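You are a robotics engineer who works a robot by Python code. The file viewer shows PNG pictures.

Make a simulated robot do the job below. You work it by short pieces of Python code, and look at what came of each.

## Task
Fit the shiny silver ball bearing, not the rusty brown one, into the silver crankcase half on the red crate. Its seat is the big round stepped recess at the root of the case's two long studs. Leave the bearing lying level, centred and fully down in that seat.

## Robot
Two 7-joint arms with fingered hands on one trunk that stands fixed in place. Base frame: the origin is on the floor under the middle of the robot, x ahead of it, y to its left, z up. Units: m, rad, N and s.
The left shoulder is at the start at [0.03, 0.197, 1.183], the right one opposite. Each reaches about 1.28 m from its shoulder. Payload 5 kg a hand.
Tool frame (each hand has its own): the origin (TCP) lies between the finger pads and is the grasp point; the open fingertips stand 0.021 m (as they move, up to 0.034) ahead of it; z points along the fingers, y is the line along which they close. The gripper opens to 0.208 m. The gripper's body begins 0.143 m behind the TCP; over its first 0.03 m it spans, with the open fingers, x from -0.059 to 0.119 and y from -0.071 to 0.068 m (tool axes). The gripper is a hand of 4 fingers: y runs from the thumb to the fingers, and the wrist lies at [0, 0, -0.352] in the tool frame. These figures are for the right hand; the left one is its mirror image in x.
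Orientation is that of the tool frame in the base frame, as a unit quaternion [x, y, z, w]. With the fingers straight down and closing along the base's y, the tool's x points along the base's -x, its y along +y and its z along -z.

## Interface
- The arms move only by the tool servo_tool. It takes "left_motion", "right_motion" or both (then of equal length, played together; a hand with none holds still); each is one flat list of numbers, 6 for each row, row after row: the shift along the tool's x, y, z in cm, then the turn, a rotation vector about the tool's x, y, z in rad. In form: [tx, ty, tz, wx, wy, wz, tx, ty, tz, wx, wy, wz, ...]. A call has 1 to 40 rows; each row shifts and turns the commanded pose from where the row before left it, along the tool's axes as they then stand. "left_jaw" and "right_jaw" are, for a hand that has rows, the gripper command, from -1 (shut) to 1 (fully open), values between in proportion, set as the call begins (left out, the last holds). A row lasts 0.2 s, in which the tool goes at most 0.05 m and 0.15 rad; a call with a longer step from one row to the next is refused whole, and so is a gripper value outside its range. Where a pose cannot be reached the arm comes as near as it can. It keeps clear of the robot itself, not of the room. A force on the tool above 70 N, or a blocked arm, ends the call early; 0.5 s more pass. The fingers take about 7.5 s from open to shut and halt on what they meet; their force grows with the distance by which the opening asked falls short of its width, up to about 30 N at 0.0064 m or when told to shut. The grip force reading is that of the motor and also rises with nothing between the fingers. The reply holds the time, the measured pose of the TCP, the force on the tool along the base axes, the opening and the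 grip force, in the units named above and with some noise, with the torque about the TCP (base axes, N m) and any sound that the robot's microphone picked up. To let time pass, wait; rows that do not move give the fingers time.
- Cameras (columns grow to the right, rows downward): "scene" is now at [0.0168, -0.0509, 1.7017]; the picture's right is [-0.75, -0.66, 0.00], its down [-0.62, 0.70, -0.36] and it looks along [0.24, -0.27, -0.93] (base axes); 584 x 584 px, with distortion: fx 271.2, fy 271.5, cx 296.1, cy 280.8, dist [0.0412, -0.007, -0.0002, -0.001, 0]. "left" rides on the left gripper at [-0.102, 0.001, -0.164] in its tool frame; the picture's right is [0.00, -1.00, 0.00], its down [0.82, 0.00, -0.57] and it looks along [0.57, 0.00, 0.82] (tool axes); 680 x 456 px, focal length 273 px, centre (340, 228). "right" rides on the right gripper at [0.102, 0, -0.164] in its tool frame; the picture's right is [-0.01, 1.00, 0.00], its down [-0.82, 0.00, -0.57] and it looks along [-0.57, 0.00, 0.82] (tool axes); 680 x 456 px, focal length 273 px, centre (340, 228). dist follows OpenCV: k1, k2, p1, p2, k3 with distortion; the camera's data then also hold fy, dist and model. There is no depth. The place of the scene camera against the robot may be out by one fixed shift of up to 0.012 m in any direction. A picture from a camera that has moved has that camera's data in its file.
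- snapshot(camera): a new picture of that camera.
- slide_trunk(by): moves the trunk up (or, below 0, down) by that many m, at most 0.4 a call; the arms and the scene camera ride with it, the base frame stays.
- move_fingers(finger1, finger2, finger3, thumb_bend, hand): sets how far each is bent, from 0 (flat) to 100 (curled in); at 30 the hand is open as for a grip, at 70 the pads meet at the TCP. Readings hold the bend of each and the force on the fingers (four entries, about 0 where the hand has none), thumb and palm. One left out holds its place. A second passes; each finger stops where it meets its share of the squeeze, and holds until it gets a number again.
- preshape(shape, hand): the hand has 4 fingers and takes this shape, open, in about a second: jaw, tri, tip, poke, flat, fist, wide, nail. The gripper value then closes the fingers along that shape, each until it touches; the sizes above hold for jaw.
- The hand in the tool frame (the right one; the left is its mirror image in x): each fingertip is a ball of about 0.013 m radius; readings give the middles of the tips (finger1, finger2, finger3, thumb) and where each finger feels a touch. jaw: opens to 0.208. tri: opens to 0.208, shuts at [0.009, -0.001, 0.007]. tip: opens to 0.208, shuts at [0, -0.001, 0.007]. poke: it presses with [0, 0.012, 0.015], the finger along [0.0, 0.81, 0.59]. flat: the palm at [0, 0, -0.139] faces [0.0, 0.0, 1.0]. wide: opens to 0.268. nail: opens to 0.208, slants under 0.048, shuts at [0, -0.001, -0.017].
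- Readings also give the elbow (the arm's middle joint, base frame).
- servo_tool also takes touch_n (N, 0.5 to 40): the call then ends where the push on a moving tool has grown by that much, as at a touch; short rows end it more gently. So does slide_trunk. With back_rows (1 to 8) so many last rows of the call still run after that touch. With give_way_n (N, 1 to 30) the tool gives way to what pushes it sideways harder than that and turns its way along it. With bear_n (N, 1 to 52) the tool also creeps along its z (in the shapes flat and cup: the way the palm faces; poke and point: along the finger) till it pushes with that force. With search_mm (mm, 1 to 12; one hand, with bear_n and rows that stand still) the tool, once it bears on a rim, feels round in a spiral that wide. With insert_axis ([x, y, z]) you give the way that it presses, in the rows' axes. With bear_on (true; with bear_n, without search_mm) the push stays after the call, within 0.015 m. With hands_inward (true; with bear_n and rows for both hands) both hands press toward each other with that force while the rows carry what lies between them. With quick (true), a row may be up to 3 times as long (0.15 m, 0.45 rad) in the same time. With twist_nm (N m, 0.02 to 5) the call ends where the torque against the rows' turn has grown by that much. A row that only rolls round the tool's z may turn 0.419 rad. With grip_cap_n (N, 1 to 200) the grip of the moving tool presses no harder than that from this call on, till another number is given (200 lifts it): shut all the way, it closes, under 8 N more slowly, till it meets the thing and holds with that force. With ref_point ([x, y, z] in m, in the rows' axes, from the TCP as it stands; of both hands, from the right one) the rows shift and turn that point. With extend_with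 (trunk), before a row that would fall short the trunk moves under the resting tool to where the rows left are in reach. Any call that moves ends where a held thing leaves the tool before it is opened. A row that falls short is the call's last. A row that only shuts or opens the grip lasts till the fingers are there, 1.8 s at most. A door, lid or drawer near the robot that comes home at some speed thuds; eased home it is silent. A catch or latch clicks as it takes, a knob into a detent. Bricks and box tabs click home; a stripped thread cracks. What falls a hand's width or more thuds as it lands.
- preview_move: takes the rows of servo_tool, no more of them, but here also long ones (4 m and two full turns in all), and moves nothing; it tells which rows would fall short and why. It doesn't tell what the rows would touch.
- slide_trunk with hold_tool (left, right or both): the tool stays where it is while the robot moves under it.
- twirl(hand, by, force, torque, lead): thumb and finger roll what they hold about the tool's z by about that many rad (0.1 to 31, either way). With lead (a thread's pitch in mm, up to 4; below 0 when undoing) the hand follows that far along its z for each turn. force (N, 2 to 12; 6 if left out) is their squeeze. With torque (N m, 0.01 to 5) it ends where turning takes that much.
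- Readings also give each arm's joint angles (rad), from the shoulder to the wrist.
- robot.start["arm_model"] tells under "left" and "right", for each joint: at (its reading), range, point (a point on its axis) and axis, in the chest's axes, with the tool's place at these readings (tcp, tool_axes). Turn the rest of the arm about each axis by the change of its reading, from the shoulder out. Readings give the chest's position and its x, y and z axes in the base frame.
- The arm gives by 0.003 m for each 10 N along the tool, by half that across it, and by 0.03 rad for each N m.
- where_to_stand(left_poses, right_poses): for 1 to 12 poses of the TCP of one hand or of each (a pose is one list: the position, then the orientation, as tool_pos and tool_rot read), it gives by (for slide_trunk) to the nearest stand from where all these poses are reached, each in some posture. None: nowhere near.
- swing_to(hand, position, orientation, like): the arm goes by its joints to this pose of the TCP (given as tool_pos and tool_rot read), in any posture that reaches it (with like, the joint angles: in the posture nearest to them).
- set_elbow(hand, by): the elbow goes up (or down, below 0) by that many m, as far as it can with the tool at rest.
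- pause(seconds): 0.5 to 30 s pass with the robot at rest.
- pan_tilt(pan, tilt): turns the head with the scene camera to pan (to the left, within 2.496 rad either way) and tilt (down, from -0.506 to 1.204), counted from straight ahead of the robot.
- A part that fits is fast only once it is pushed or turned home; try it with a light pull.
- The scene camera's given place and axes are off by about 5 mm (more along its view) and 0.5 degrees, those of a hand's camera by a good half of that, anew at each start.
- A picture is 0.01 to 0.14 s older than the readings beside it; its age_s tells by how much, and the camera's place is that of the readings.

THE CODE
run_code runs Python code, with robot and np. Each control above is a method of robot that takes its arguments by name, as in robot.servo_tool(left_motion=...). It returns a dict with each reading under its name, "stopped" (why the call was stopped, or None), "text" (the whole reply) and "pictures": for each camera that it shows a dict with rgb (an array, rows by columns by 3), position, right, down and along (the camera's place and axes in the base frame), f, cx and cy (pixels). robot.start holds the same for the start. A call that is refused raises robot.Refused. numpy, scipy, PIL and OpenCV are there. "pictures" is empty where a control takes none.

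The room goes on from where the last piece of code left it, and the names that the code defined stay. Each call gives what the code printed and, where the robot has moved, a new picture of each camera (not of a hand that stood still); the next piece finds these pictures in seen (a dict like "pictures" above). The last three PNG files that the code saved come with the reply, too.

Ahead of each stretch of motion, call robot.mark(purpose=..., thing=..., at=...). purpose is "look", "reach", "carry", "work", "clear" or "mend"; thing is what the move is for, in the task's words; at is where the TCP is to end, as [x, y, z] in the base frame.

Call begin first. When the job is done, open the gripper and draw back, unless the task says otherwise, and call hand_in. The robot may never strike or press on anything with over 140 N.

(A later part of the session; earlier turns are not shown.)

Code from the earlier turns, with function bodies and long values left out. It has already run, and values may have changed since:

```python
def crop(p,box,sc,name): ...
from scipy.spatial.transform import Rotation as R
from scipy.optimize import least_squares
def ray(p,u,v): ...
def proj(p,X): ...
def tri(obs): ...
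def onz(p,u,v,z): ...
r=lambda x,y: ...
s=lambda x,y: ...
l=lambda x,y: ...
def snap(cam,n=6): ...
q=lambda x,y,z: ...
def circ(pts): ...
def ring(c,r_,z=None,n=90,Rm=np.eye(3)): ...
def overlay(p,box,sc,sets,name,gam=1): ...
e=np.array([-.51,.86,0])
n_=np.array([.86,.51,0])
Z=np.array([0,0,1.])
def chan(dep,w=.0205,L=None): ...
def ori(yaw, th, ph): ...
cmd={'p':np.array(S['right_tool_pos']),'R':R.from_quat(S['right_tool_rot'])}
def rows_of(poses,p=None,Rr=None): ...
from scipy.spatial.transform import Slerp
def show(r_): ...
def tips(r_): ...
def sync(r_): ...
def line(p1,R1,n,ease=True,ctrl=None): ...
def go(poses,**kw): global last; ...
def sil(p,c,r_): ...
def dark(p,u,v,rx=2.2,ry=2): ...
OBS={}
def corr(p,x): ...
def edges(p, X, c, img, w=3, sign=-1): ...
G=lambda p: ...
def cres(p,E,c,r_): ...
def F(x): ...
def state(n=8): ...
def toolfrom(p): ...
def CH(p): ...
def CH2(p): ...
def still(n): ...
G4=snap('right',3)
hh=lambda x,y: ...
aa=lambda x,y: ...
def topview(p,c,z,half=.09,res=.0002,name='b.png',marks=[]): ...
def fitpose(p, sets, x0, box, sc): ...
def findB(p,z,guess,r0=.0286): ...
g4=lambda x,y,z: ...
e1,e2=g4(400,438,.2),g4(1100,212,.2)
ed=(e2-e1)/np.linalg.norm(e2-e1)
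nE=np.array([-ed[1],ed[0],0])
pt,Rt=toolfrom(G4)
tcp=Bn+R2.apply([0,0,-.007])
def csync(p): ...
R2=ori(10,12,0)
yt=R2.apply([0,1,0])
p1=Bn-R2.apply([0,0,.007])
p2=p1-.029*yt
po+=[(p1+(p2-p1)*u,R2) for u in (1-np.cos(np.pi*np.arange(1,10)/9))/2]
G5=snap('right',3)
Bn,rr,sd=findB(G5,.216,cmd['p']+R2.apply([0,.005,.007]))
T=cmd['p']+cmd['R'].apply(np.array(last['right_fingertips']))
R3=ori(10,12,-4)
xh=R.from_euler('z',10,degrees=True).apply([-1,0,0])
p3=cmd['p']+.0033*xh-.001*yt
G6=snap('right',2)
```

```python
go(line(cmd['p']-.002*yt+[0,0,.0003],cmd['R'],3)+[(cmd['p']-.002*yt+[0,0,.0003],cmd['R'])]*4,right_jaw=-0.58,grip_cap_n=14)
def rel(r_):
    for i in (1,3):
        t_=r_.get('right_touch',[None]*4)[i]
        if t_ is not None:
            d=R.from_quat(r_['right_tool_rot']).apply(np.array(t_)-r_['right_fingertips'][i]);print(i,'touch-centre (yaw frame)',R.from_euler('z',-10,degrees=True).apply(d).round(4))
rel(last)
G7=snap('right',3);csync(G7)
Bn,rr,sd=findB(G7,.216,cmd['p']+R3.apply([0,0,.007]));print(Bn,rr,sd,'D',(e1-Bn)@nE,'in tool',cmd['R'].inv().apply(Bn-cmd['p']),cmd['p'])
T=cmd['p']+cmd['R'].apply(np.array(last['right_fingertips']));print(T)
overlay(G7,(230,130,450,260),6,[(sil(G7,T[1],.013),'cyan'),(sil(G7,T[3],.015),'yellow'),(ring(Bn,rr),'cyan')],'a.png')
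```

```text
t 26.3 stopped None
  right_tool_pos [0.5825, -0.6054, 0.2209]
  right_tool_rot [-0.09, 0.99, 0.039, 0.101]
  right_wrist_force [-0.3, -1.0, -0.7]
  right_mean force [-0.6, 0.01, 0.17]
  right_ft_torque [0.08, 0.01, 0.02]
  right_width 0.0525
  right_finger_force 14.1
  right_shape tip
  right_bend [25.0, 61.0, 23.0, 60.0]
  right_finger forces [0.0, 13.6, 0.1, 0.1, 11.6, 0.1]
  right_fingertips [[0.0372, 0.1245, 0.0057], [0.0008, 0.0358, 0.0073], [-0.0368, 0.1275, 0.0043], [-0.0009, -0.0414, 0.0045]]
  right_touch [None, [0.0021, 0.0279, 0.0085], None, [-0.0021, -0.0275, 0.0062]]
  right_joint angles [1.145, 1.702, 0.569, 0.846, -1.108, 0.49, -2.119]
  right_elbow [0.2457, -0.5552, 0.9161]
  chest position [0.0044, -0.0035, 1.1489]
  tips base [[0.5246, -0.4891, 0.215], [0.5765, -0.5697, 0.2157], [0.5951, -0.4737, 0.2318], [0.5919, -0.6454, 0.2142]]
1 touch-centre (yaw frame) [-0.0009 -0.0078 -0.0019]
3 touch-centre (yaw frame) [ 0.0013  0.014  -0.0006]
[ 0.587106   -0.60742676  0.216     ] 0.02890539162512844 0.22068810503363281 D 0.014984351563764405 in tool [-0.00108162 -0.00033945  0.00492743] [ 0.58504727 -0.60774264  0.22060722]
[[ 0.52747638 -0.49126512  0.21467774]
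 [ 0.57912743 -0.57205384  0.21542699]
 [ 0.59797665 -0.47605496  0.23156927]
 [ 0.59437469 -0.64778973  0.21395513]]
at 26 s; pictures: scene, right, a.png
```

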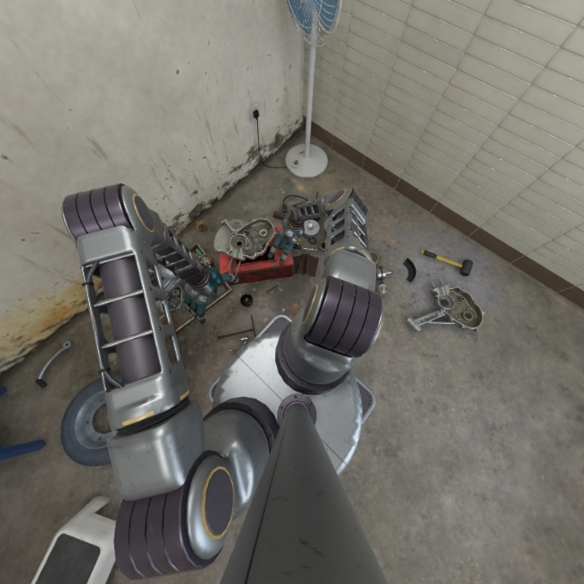

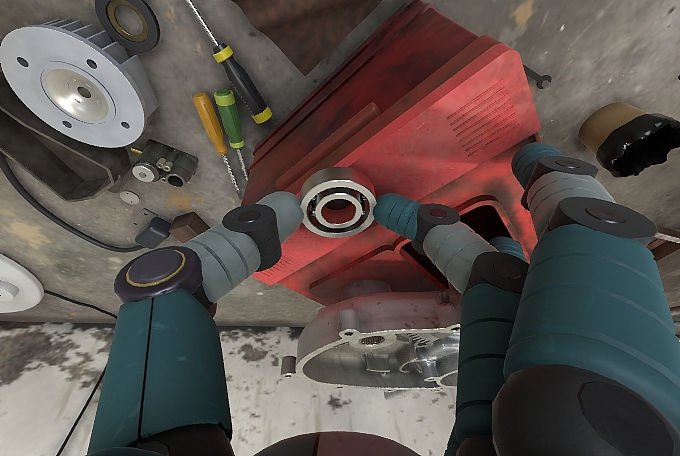

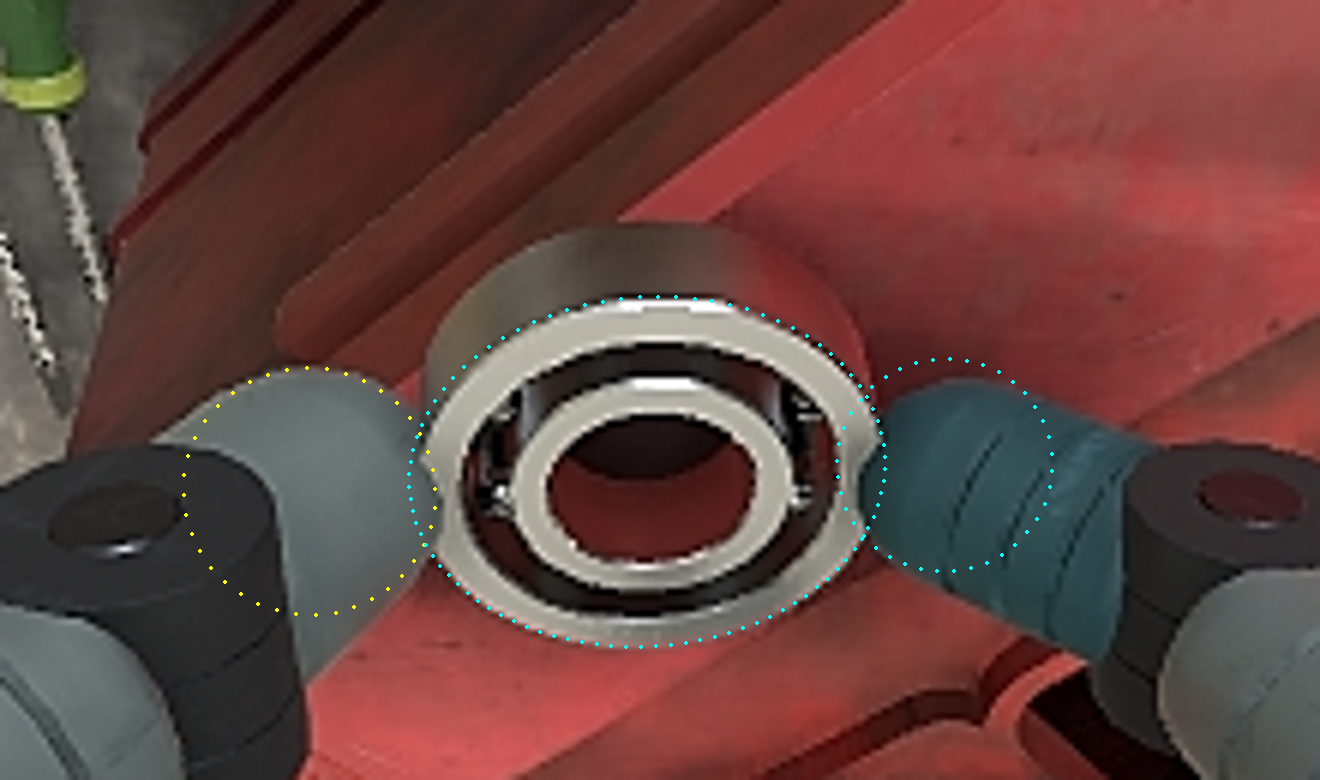

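```python
robot.mark(purpose='carry',thing='shiny silver ball bearing',at=[0.777,-0.398,0.30])
go(line(cmd['p']+[0,0,.02],cmd['R'],5))
rel(last)
G8=snap('right',3);pt,Rt=toolfrom(G8)
bt=np.array([-0.00108162,-0.00033945,0.00492743])
overlay(G8,(230,130,450,260),6,[(ring(pt+Rt.apply(bt),.0289),'cyan')],'a.png')
```

```text
t 27.7 stopped None
  right_tool_pos [0.5823, -0.6063, 0.2415]
  right_tool_rot [-0.09, 0.99, 0.038, 0.1]
  right_wrist_force [0.2, -1.4, -2.1]
  right_ft_torque [0.03, 0.04, -0.01]
  right_width 0.0517
  right_finger_force 14.2
  right_shape tip
  right_bend [25.0, 61.0, 25.0, 60.0]
  right_finger forces [0.0, 11.2, 0.0, 0.0, 11.2, 0.0]
  right_fingertips [[0.0372, 0.1245, 0.0057], [0.0002, 0.0369, 0.0079], [-0.0367, 0.1238, 0.0058], [0.0, -0.0394, 0.0046]]
  right_touch [None, [0.0006, 0.0267, 0.0071], None, [-0.0018, -0.0275, 0.006]]
  right_joint angles [1.147, 1.639, 0.532, 0.937, -1.121, 0.464, -2.053]
  right_elbow [0.247, -0.5726, 0.9413]
  chest position [0.0045, -0.0037, 1.1489]
  tips base [[0.5244, -0.49, 0.2354], [0.5768, -0.5694, 0.2359], [0.5958, -0.4781, 0.2504], [0.5905, -0.6445, 0.2347]]
1 touch-centre (yaw frame) [-0.0004 -0.0102  0.0001]
3 touch-centre (yaw frame) [ 0.0019  0.012  -0.0003]
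at 28 s; pictures: scene, right, a.png
```

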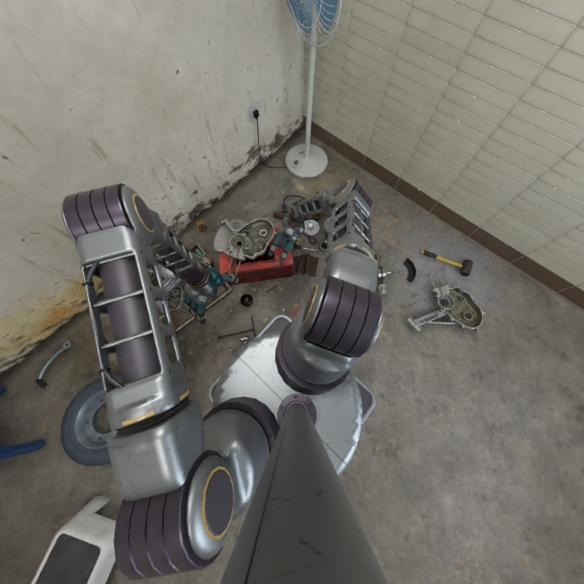

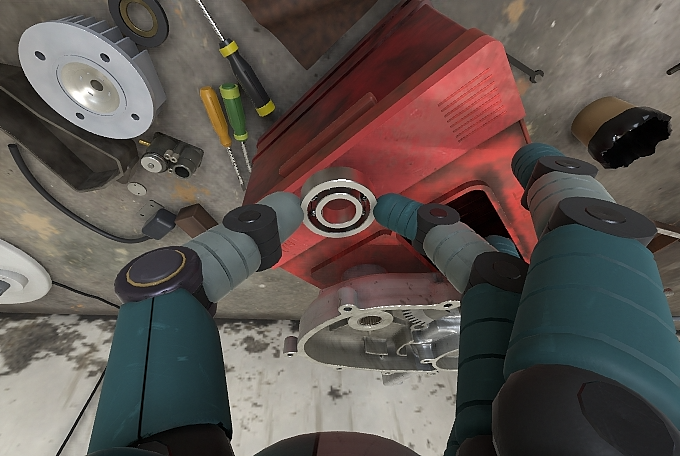

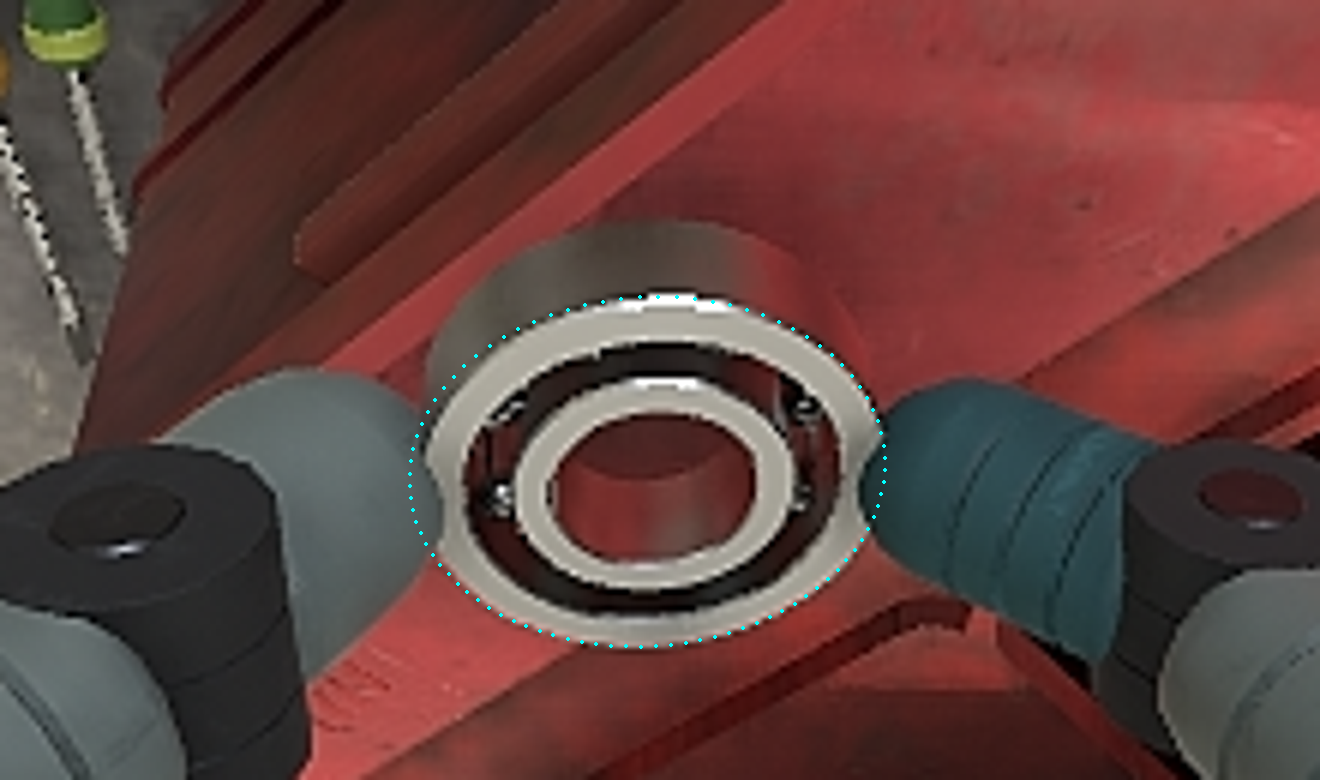

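```python
C=np.array([.7765,-.403,.2765])
tg=C-R3.apply(bt);tg[2]=.322
po=line(tg,R3,22,ctrl=[[.583,-.606,.33],[.585,-.59,.36],[.72,-.52,.335]])
pv=robot.preview_move(right_motion=rows_of(po))['text'];print(pv)
if 'every row' in pv:
    go(po);rel(last)
    K1=snap('right',4);pt,Rt=toolfrom(K1);print(pt,cmd['p'],(Rt*R3.inv()).as_rotvec())
    overlay(K1,(240,80,440,250),6,[(ring(pt+Rt.apply(bt),.0289,n=40),'cyan'),(ring(C,.045,n=40),'red')],'a.png')
```

```text
every row is in reach
right fingertips at the last pose, as now bent (base frame): [[0.714, -0.286, 0.317], [0.766, -0.365, 0.317], [0.785, -0.274, 0.332], [0.78, -0.441, 0.315]]
t 32.4 stopped None
  right_tool_pos [0.7736, -0.4022, 0.3226]
  right_tool_rot [-0.092, 0.99, 0.043, 0.101]
  right_wrist_force [0.2, -0.3, -1.7]
  right_ft_torque [-0.01, 0.02, 0.03]
  right_width 0.0503
  right_finger_force 14.2
  right_shape tip
  right_bend [25.0, 61.0, 25.0, 60.0]
  right_finger forces [0.1, 11.4, 0.0, 0.0, 11.2, 0.1]
  right_fingertips [[0.0372, 0.1245, 0.0057], [-0.0002, 0.0363, 0.008], [-0.0367, 0.1238, 0.0058], [0.0003, -0.0411, 0.0059]]
  right_touch [None, [0.0014, 0.0263, 0.0071], None, [-0.0015, -0.028, 0.0072]]
  right_joint angles [0.738, 1.611, 0.454, 0.939, -1.141, 0.52, -1.621]
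  right_elbow [0.3944, -0.4638, 0.9918]
  chest position [0.0053, -0.0032, 1.1494]
  tips base [[0.7151, -0.2861, 0.3176], [0.7684, -0.3658, 0.3172], [0.7864, -0.274, 0.3328], [0.7823, -0.4419, 0.314]]
1 touch-centre (yaw frame) [-0.0016 -0.01   -0.0001]
3 touch-centre (yaw frame) [ 0.0018  0.0132 -0.    ]
[ 0.77521238 -0.4017803   0.3227596 ] [ 0.77444768 -0.40336706  0.322     ] [-0.00416334  0.00050169  0.00215541]
at 32 s; pictures: scene, right, a.png
```

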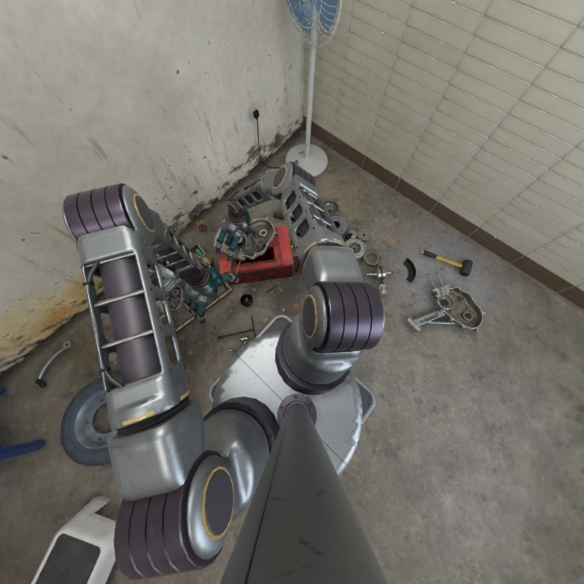

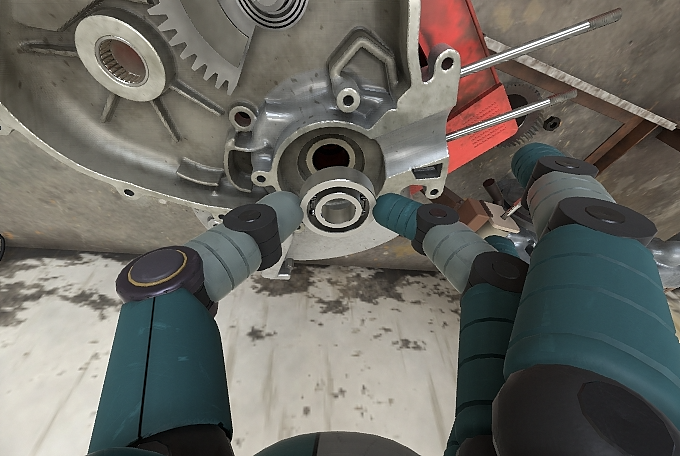

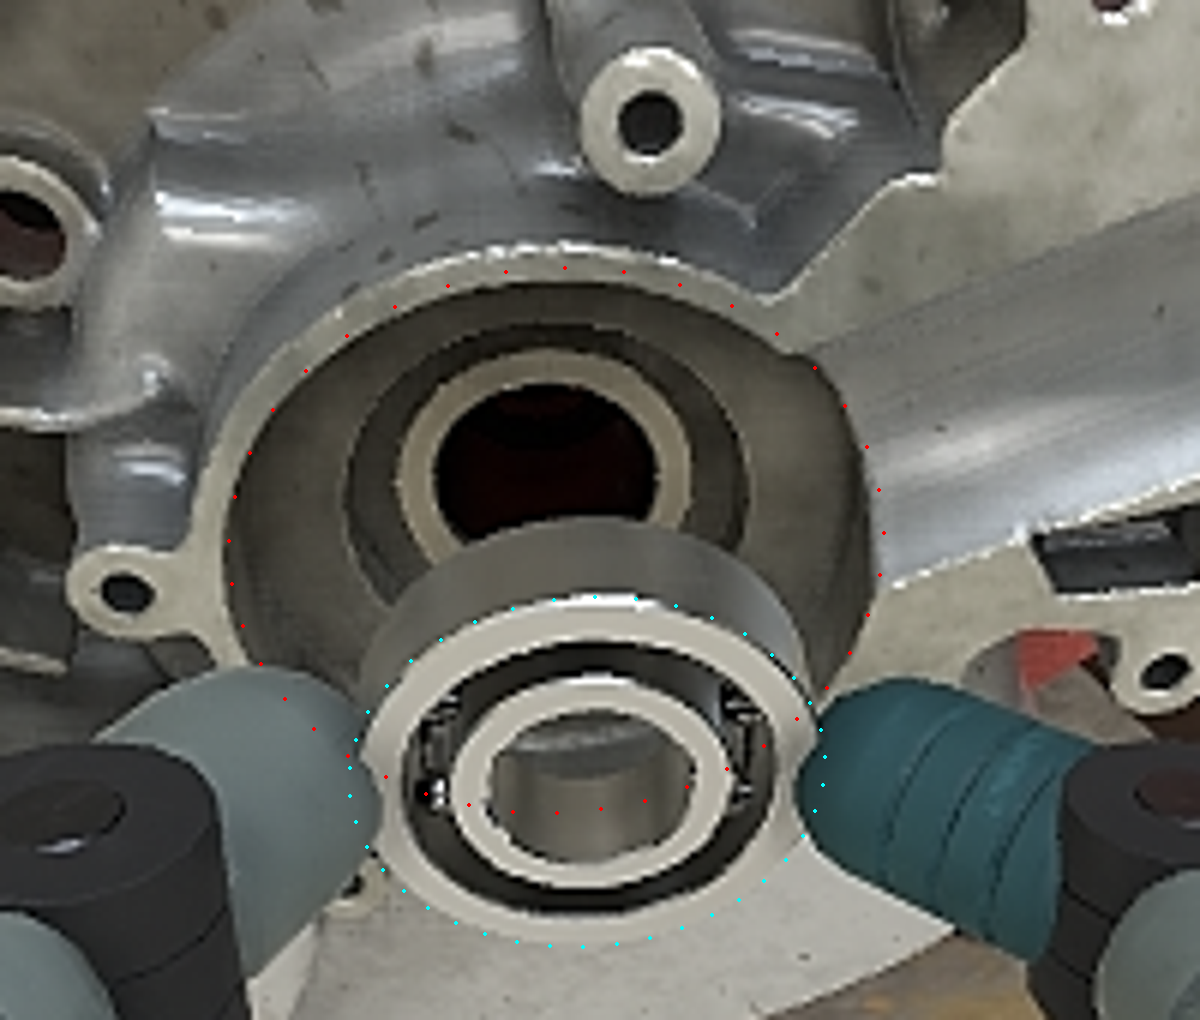

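```python
k1=dict(F=(348,100),G=(260.8,178.5),D=(447,64),E=(434,191.5),J=(129,192.5))
PH={}
for k in k1:
    u=dark(K1,*k1[k],rx=7 if k in 'FD' else 5.5,ry=7 if k in 'FD' else 4.5);k1[k]=u
    X,e_=tri([o[1:] for o in OBS[k] if o[0]=='right']+[(K1,*u)]);PH[k]=X;print(k,X.round(4),e_)
    print('   ',tri([OBS[k][1][1:],(K1,*u)])[0].round(4))
zt=np.mean([PH[k][2] for k in PH]);print(zt)
gray=K1['rgb'].astype(float).mean(2)
def arc(c,r_,a0,a1,n=40):
    a=np.radians(np.linspace(a0,a1,n));return np.array(c)+np.stack([r_*np.cos(a),r_*np.sin(a),0*a],1)
def fitarc(p,img,c,r_,spans,sign,w=3):
    c=np.array(c,float)
    for ww in (w,1.5):
        E=edges(p,np.concatenate([arc(c,r_,a,b,int((b-a)/4)) for a,b in spans]),c,img,ww,sign)
        so=least_squares(lambda x:cres(p,E,np.array([x[0],x[1],c[2]]),x[2]),[c[0],c[1],r_],x_scale=.001,loss='cauchy',f_scale=.3)
        c[:2]=so.x[:2];r_=so.x[2]
    return c,r_,np.median(abs(so.fun))
c1,r1,sd=fitarc(K1,gray,[.7775,-.404,zt],.044,[(152,295),(70,90)],1);print('rim',c1,r1,sd)
kk=lambda x,y,z:onz(K1,240+x/6-.42,80+y/6-.42,z)
sets=[(ring(c1,r1),'red')]
for nm,pp in dict(seat=[(345,500),(360,425),(430,355),(550,322),(660,345),(730,410),(750,490),(738,552),(385,600)],light=[(398,480),(420,405),(480,360),(550,348),(640,375),(690,455),(680,525),(435,560)],hole=[(433,480),(460,415),(545,383),(625,410),(657,470),(460,540)]).items():
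    so=least_squares(lambda z:circ(np.array([kk(x,y,z[0]) for x,y in pp]))[0][:2]-c1[:2],[.255],diff_step=1e-3)
    cc=circ(np.array([kk(x,y,so.x[0]) for x,y in pp]));print(nm,so.x,cc);sets.append((ring([*cc[0][:2],so.x[0]],cc[0][2],n=40),'yellow'))
overlay(K1,(265,110,405,210),9,sets,'a.png',.7)
overlay(K1,(265,110,405,210),9,[],'b.png',.6)
```

```text
F [ 0.7135 -0.4035  0.2772] [array([-0.3,  0.4]), array([ 0.5, -0.4]), array([ 0.2, -0.1])]
    [ 0.7137 -0.4039  0.2776]
G [ 0.7871 -0.4616  0.2762] [array([-0.4,  0.4]), array([ 0.8, -0.4]), array([ 0.1, -0. ])]
    [ 0.7875 -0.4621  0.2764]
D [ 0.6816 -0.3471  0.277 ] [array([-0. ,  0.2]), array([ 0.2, -0.2]), array([ 0. , -0.2])]
    [ 0.6817 -0.3473  0.2773]
E [ 0.7812 -0.3093  0.2761] [array([-0.3,  0.3]), array([ 0.8, -0.4]), array([-0.2,  0.4])]
    [ 0.7809 -0.3103  0.2767]
J [ 0.7711 -0.5205  0.3153] [array([-8. , -4.2]), array([-0. , 16.5]), array([29.5, -7.6])]
    [ 0.7712 -0.5311  0.3086]
0.28433030124024705
rim [ 0.77828134 -0.40564388  0.2843303 ] 0.04331789023600027 0.7258437861920057
seat [0.25753603] (array([ 0.77777594, -0.40348828,  0.02981459]), array([-0. ,  0.4, -0.1, -0.4,  0.2,  0.2, -0.2, -0. , -0.1]))
light [0.25038046] (array([ 0.77784117, -0.40374982,  0.02208256]), array([-0.1,  0.3,  0. , -0.2,  0. , -0.1,  0.2, -0.1]))
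hole [0.25042304] (array([ 0.77784524, -0.40376628,  0.01670451]), array([ 0.1,  0.2, -0.2, -0. ,  0.1, -0.2]))
at 32 s; pictures: a.png, b.png
```

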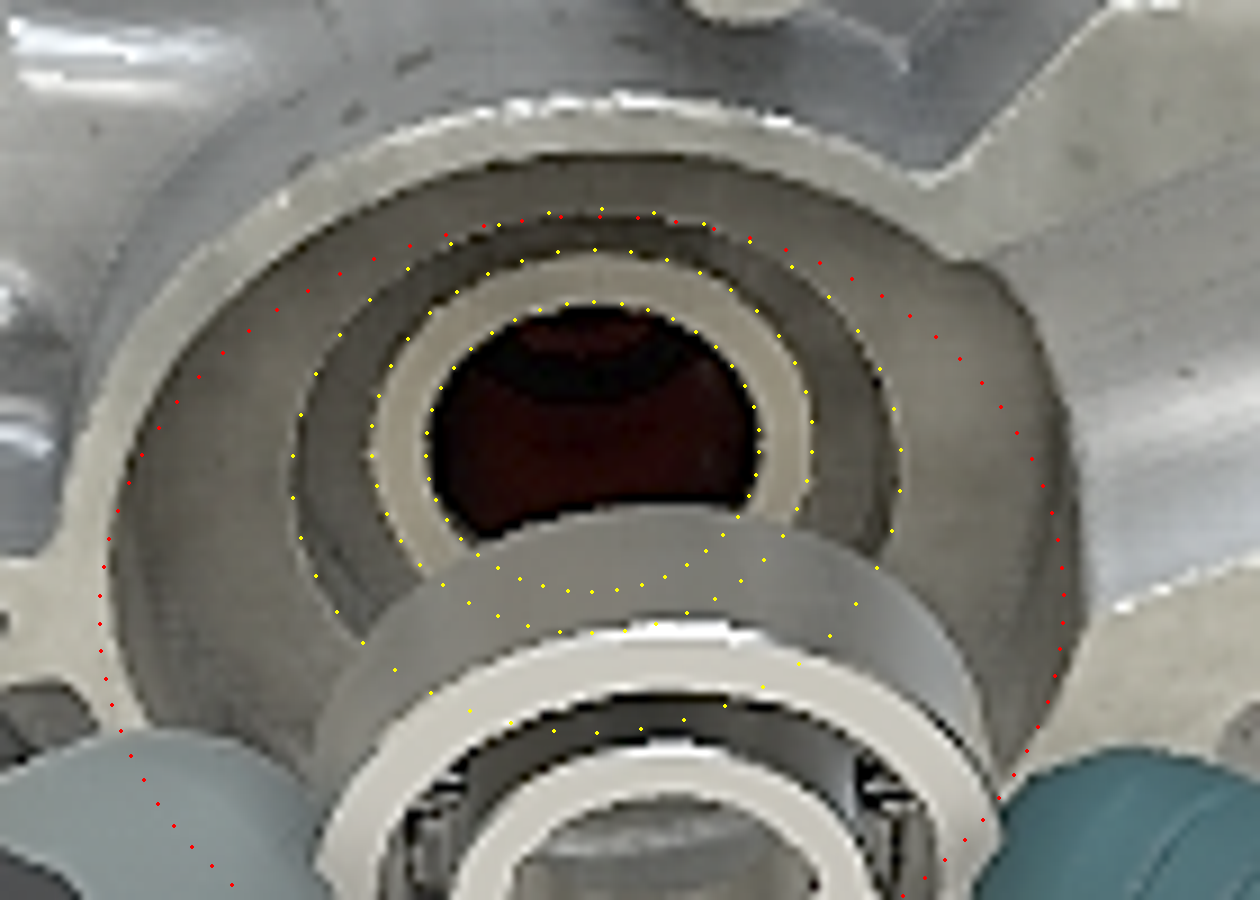

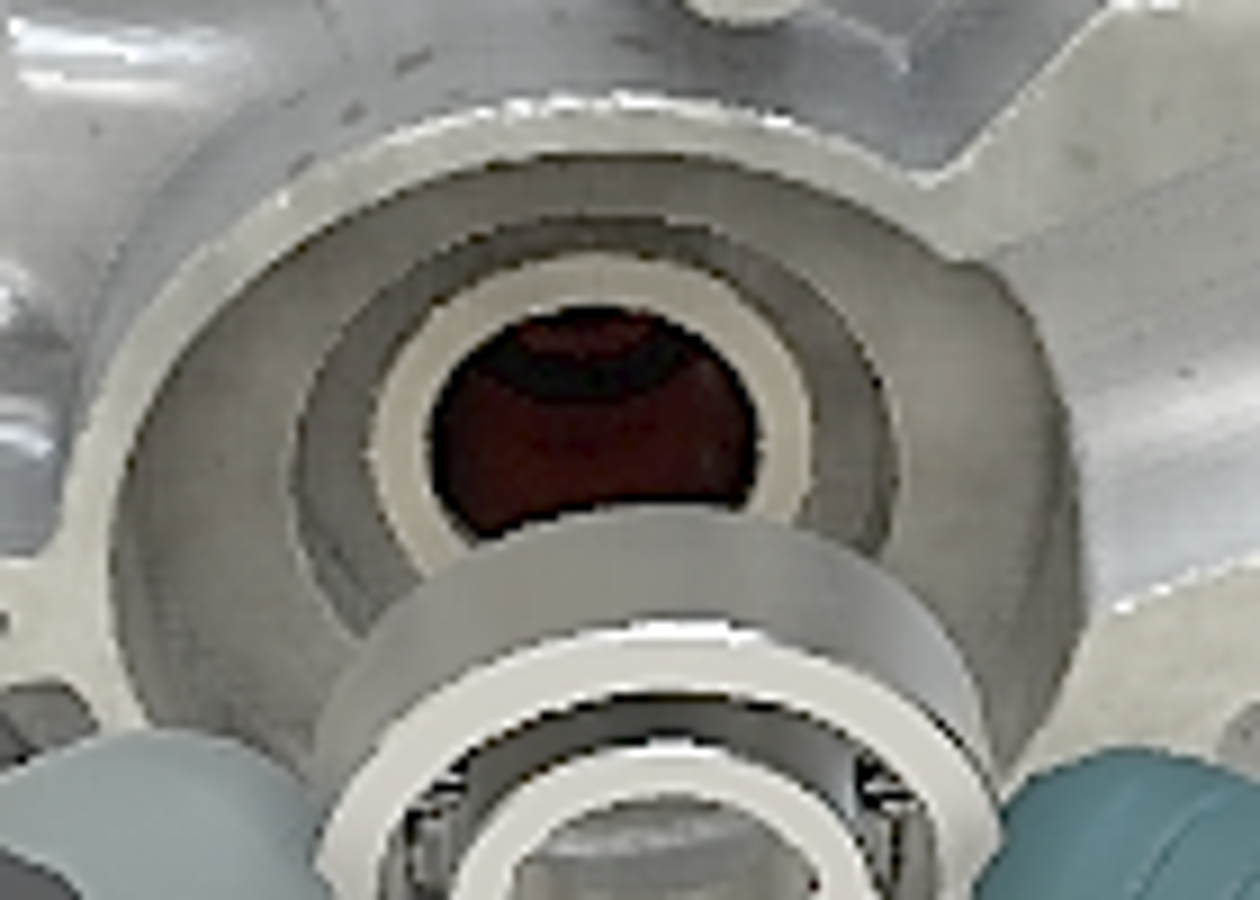

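```python
zt=.2769
c1,r1,sd=fitarc(K1,gray,[.7778,-.4036,zt],.044,[(152,295),(70,90)],1);print('rim',c1,r1,sd)
sets=[(ring(c1,r1),'red')]
for nm,c_,r_,sg in [('seat',.2575,.0297,1),('light',.2504,.022,-1),('hole',.2504,.0166,1)]:
    z=c_
    for it in range(3):
        cc,rr_,sd=fitarc(K1,gray,[*c1[:2],z],r_,[(85,310)],sg,1.5)
        d=cc-K1['position'];z+=((c1-cc)[:2]@d[:2])/(d[:2]@d[:2])*d[2]
    print(nm,cc,rr_,sd);sets.append((ring(cc,rr_,n=40),'yellow'))
C=c1.copy()
def chan(dep,w=.0205,L=None,r0=.0443):
    t=np.linspace(-w,w,20);s_=np.sqrt(r0**2-t**2) if L is None else L+0*t
    return C+s_[:,None]*e+t[:,None]*n_-dep*(1-(t/w)**2)[:,None]*Z
sets+=[(chan(.004),'lime'),(chan(.008),'blue'),(chan(.004,L=.094),'lime'),(chan(.008,L=.094),'blue'),(ring(C,r1,.26,n=40),'magenta')]
overlay(K1,(265,90,465,210),7,sets,'a.png',.7)
# held bearing, full pose from its top-face circles
pt,Rt=toolfrom(K1);bc=pt+Rt.apply(bt)
def bearpose(p,bc):
    g=p['rgb'].astype(float).mean(2)
    Eo=edges(p,arc(bc,.0288,125,255,30),bc,np.minimum(g,185),1.5,-1)
    Ei=edges(p,ring(bc,.0228,n=60),bc,np.minimum(g,185),1.5,1)
    Ej=edges(p,ring(bc,.0172,n=60),bc,np.minimum(g,185),1.5,-1)
    def f(x):
        nrm=R.from_rotvec([x[2],x[3],0]).apply(Z);c=np.array([x[0],x[1],bc[2]]);res=[]
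        for E,r_ in zip((Eo,Ei,Ej),x[4:]):
            for u,v,_ in E:
                o,d=ray(p,u,v);X=o+d*((c-o)@nrm)/(d@nrm);res.append((np.linalg.norm(X-c)-r_)*1e3)
        return res
    return least_squares(f,[bc[0],bc[1],0,0,.0288,.0228,.0172],x_scale=[.001,.001,.02,.02,.001,.001,.001],loss='cauchy',f_scale=.2).x
print(bc,bearpose(K1,bc).round(4));p_,R_=toolfrom(G7);print(bearpose(G7,p_+R_.apply(bt)).round(4))
```

```text
rim [ 0.7781052  -0.40364263  0.2769    ] 0.04527242300844059 0.0856215954026569
seat [ 0.77811176 -0.40368182  0.25738034] 0.02972655011912533 0.11882597968175831
light [ 0.77812576 -0.40371638  0.25052287] 0.02205389212722733 0.12486334737241461
hole [ 0.77812098 -0.40371986  0.25035022] 0.01684188527294483 0.12788786348914769
[ 0.77726162 -0.40142801  0.31815079] [ 0.777  -0.4014  0.0155 -0.0203  0.0281  0.0228  0.0172]
[ 0.5873 -0.6072 -0.0041 -0.0063  0.0284  0.023   0.0174]
at 32 s; pictures: a.png
```

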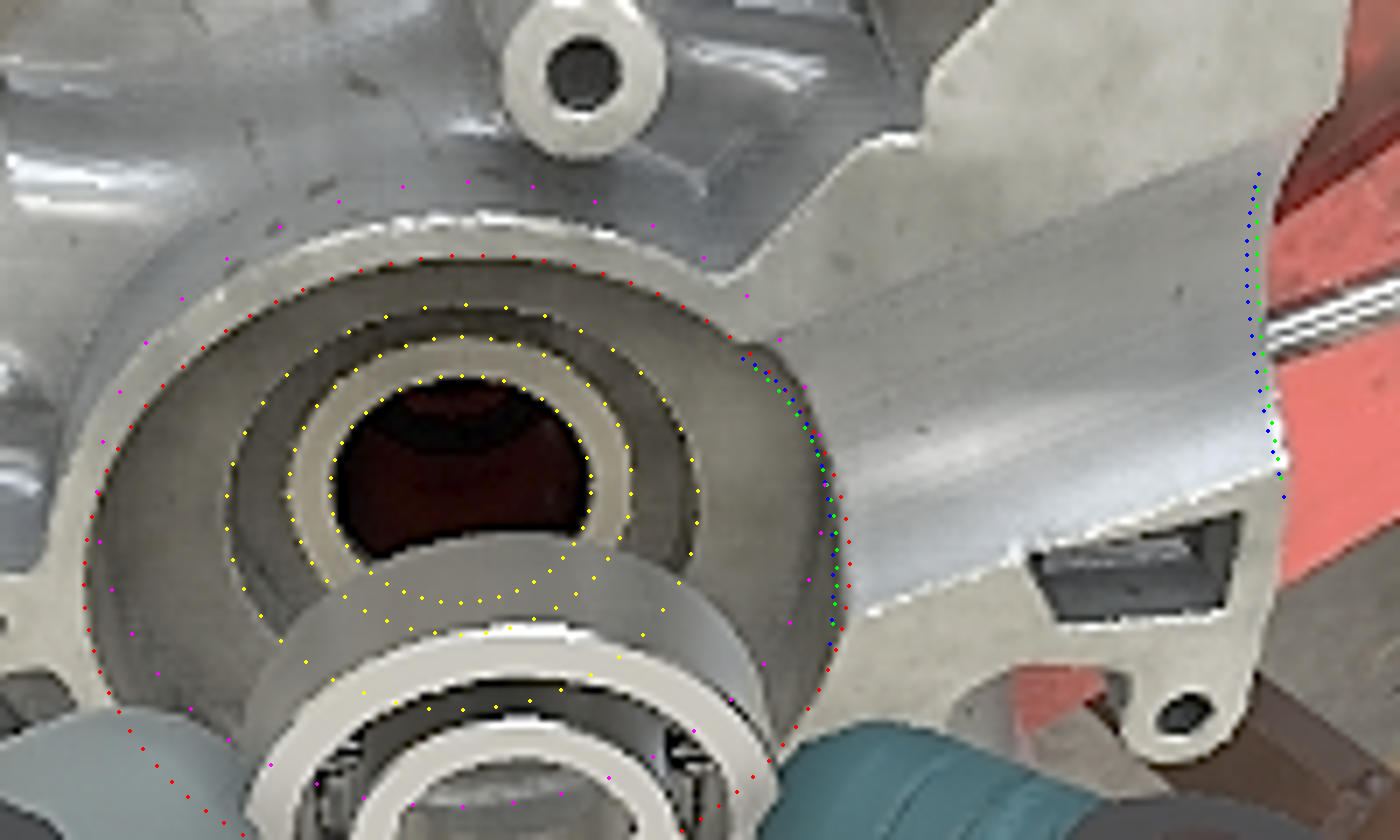

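```python
C=np.array([.7781,-.4037,.2769])
csync(K1)
R4=ori(10,12,-8)
tg=C+.0138*yt-R4.apply(bt);tg[2]=.297
robot.mark(purpose='carry',thing='shiny silver ball bearing',at=[float(tg[0]),float(tg[1]),.293])
po=line(tg,R4,9,ease=False,ctrl=[tg+[0,0,.021],tg+[0,0,.008]])
sl=Slerp([0,1],R.concatenate([cmd['R'],R4]))
po=[(q_,sl(min(1,(i+1)/7))) for i,(q_,_) in enumerate(po)]+[(tg-[0,0,.001*i],R4) for i in range(1,8)]
pv=robot.preview_move(right_motion=rows_of(po))['text'];print(pv)
if 'every row' in pv:
    go(po,touch_n=2.5);rel(last)
    K2=snap('right',4);csync(K2);pt,Rt=toolfrom(K2);bc=pt+Rt.apply(bt);print(pt,tg,bc-C,(bc-C)@yt)
    overlay(K2,(240,120,440,260),7,[(ring(bc,.0285,n=40,Rm=(Rt*R3.inv()).as_matrix()),'cyan'),(ring(C,.0453,n=40),'red')],'a.png',.8)
```

```text
every row is in reach
right fingertips at the last pose, as now bent (base frame): [[0.711, -0.275, 0.293], [0.764, -0.355, 0.287], [0.782, -0.264, 0.308], [0.779, -0.43, 0.278]]
t 35.7 stopped stopped in row 14 (right hand): the force on the tool changed by as much as was asked; the commanded pose now lies on the row's line, as far along as the tool got
  right_tool_pos [0.7706, -0.3917, 0.2942]
  right_tool_rot [-0.092, 0.988, 0.078, 0.099]
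  right_wrist_force [0.6, 0.1, -0.7]
  right_ft_torque [0.02, 0.0, 0.0]
  right_width 0.0503
  right_finger_force 14.3
  right_shape tip
  right_bend [25.0, 61.0, 25.0, 60.0]
  right_finger forces [0.0, 12.1, 0.0, 0.0, 11.6, 0.1]
  right_fingertips [[0.0372, 0.1245, 0.0057], [-0.0002, 0.0363, 0.008], [-0.0367, 0.1238, 0.0058], [0.0003, -0.0411, 0.0059]]
  right_touch [None, [0.0013, 0.0264, 0.0078], None, [-0.0015, -0.0278, 0.0071]]
  right_joint angles [0.773, 1.717, 0.562, 0.792, -1.061, 0.586, -1.822]
  right_elbow [0.3813, -0.4524, 0.9443]
  chest position [0.0052, -0.0032, 1.1494]
  tips base [[0.7112, -0.276, 0.2978], [0.7651, -0.355, 0.2914], [0.7826, -0.2644, 0.3131], [0.7795, -0.4306, 0.2828]]
1 touch-centre (yaw frame) [-0.0013 -0.0098 -0.0015]
3 touch-centre (yaw frame) [0.0017 0.0133 0.001 ]
[ 0.7717438  -0.39215388  0.29289507] [ 0.77371369 -0.39081555  0.297     ] [-0.00434737  0.01223314  0.01140624] 0.012802203266047326
at 36 s; pictures: scene, right, a.png
```

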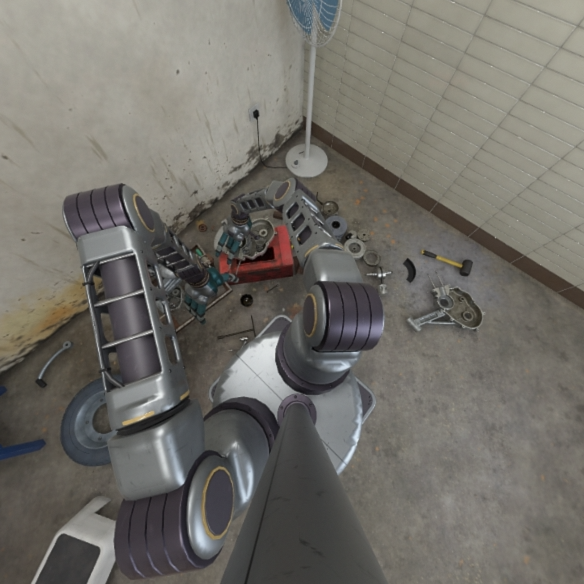

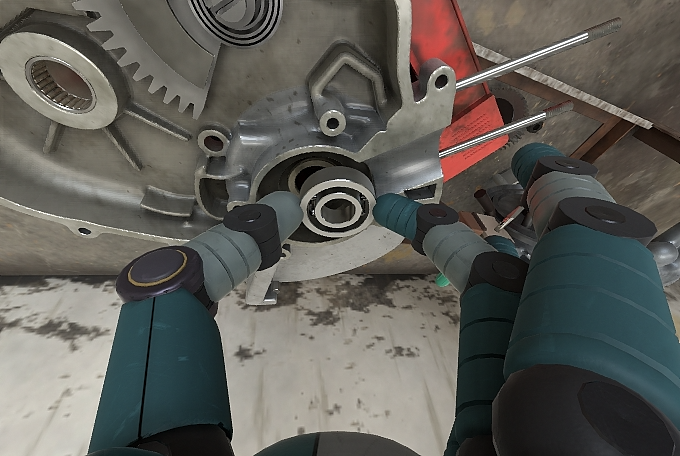

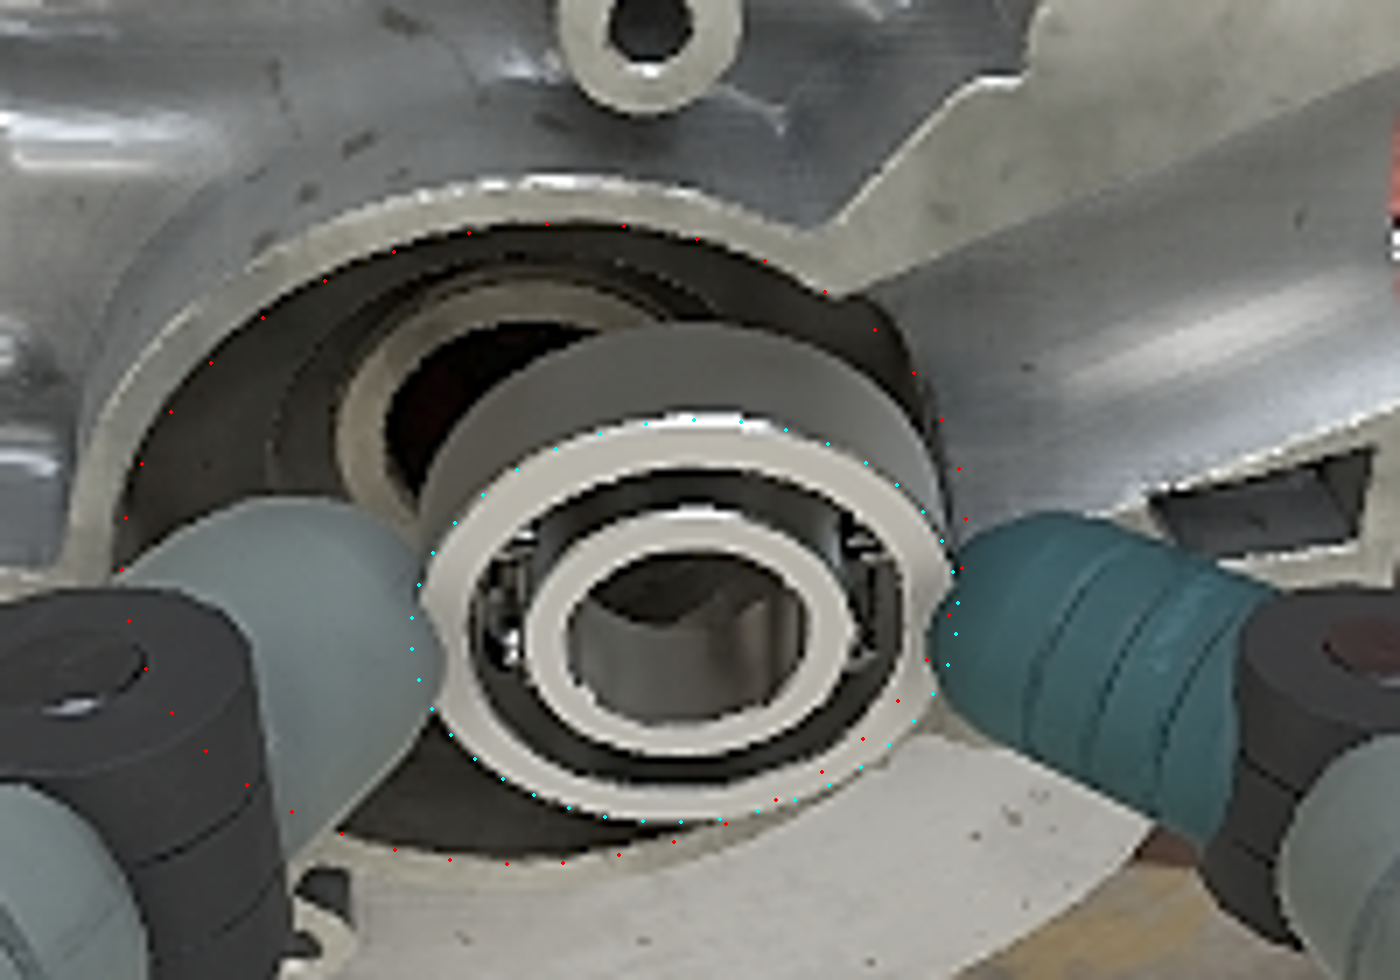

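```python
go(still(3),right_jaw=-0.44)
print(last['text'].split('head pan')[1])
K3=snap('right',4);csync(K3)
overlay(K3,(240,120,440,260),7,[(ring(C,.0453,n=40),'red')],'a.png',.8)
```

```text
t 37.4 stopped None
  right_tool_pos [0.7706, -0.3917, 0.2946]
  right_tool_rot [-0.092, 0.988, 0.078, 0.1]
  right_wrist_force [0.0, -0.4, -0.7]
  right_mean force [-0.12, 0.05, -0.44]
  right_ft_torque [0.02, 0.0, -0.02]
  right_width 0.0582
  right_finger_force 0.0
  right_shape tip
  right_bend [4.0, 59.0, 0.0, 59.0]
  right_finger forces [0.0, 0.0, 0.0, 0.0, 0.0, 0.0]
  right_fingertips [[0.0377, 0.1559, -0.0121], [0.0006, 0.0408, 0.0085], [-0.038, 0.1649, -0.0189], [0.0002, -0.0451, 0.0059]]
  right_joint angles [0.773, 1.716, 0.56, 0.794, -1.063, 0.586, -1.82]
  right_elbow [0.3799, -0.4547, 0.948]
  chest position [0.0052, -0.0032, 1.1494]
  tips base [[0.7013, -0.2487, 0.3195], [0.7635, -0.3507, 0.2918], [0.7712, -0.2285, 0.3433], [0.7804, -0.4345, 0.2827]]
, tilt: [-0.845, 1.201]
at 37 s; pictures: scene, right, a.png
```

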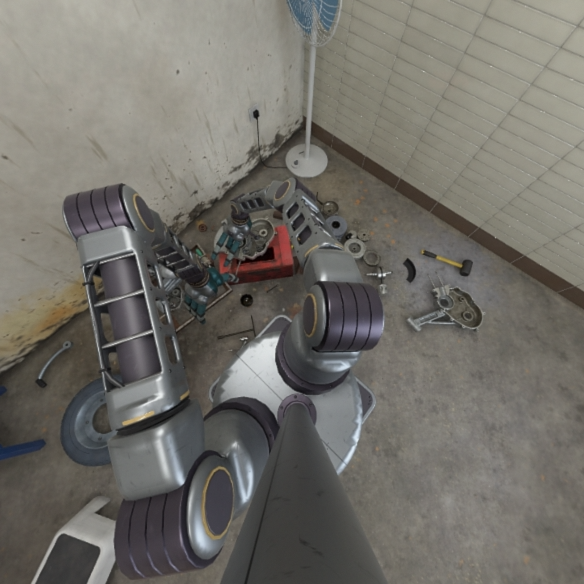

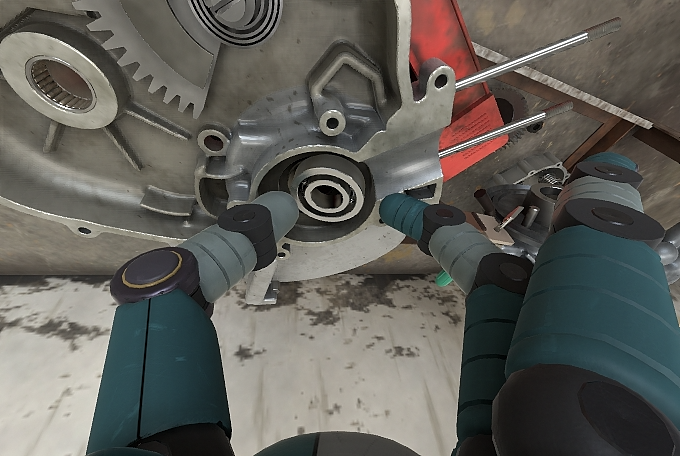

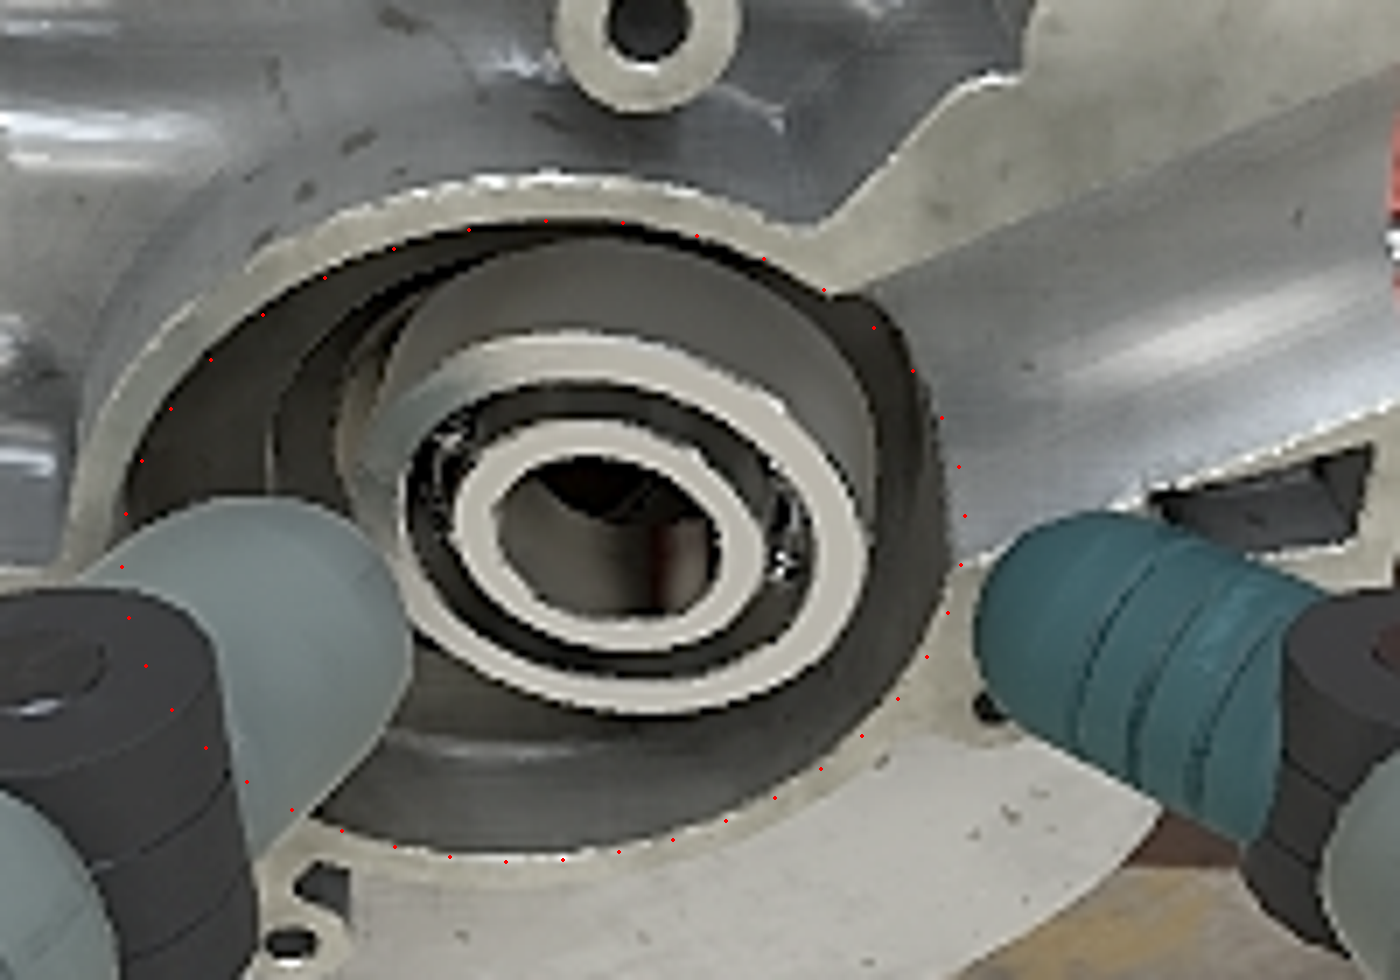

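```python
def fullpose(p,x0,rad=(.0283,.0229,.0173),it=3,w=2):
    g=np.minimum(p['rgb'].astype(float).mean(2),185);x=np.array(x0,float)
    for k in range(it):
        Rm=R.from_rotvec([x[3],x[4],0]).as_matrix()
        Es=[edges(p,ring(x[:3],r_,n=72,Rm=Rm),x[:3],g,w if k==0 else 1.2,sg) for r_,sg in zip(rad,(-1,1,-1))]
        Es=[E[E[:,2]>25] for E in Es]
        def f(x):
            nrm=R.from_rotvec([x[3],x[4],0]).apply(Z);c=x[:3];res=[]
            for E,r_ in zip(Es,rad):
                for u,v,_ in E:
                    o,d=ray(p,u,v);X=o+d*((c-o)@nrm)/(d@nrm);res.append((np.linalg.norm(X-c)-r_)*1e3)
            return res
        so=least_squares(f,x,x_scale=[.001,.001,.001,.02,.02],loss='cauchy',f_scale=.25);x=so.x
    return x,np.median(abs(so.fun)),[len(E) for E in Es]
x,sd=fitpose(K3,[(.0283,0,[(355,490),(400,395),(480,345),(570,331),(680,347),(780,402),(850,490),(866,570),(830,655),(750,705),(650,715),(540,695),(440,640)])],[.775,-.395,.272,.15,0],(240,120),7)
x3,sd,n=fullpose(K3,x);print(x,x3,sd,n,x3[:3]-C)
print('check on crate',fullpose(G5,[.5842,-.5948,.216,0,0]))
gray=K3['rgb'].astype(float).mean(2)
print(fitarc(K3,gray,C,.0453,[(152,275),(-20,85)],1,2))
Rm=R.from_rotvec([x3[3],x3[4],0]).as_matrix()
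top=ring(x3[:3],.0283,Rm=Rm);print(top[top[:,2].argmax()]-C,top[top[:,2].argmin()]-C)
print(cmd['p']+cmd['R'].apply(np.array(last['right_fingertips']))-C)
overlay(K3,(240,120,440,260),7,[(top,'cyan'),(ring(x3[:3]-.016*Rm[:,2],.0283,Rm=Rm),'yellow'),(ring(C,.0297,.2574),'red')],'a.png',.8)
```

```text
[ 0.77459277 -0.3977495   0.27246889  0.27523039  0.0987967 ] [ 0.77488329 -0.39809268  0.27205266  0.25260833  0.10984193] 0.19413573704148493 [63, 72, 72] [-0.00321671  0.00560732 -0.00484734]
check on crate (array([ 0.58317913, -0.59531337,  0.21731344,  0.00456698, -0.00476496]), np.float64(0.21656706420372823), [72, 72, 72])
(array([ 0.77755225, -0.40494303,  0.2769    ]), np.float64(0.04497489763114386), np.float64(0.14446281885064804))
[-0.01339279  0.03086857  0.00284723] [ 0.00695937 -0.01965394 -0.0125419 ]
[[-0.0752299   0.15481171  0.04098488]
 [-0.01329734  0.05255265  0.01348537]
 [-0.00527807  0.17482783  0.0647299 ]
 [ 0.00333942 -0.03129402  0.004615  ]]
at 37 s; pictures: a.png
```

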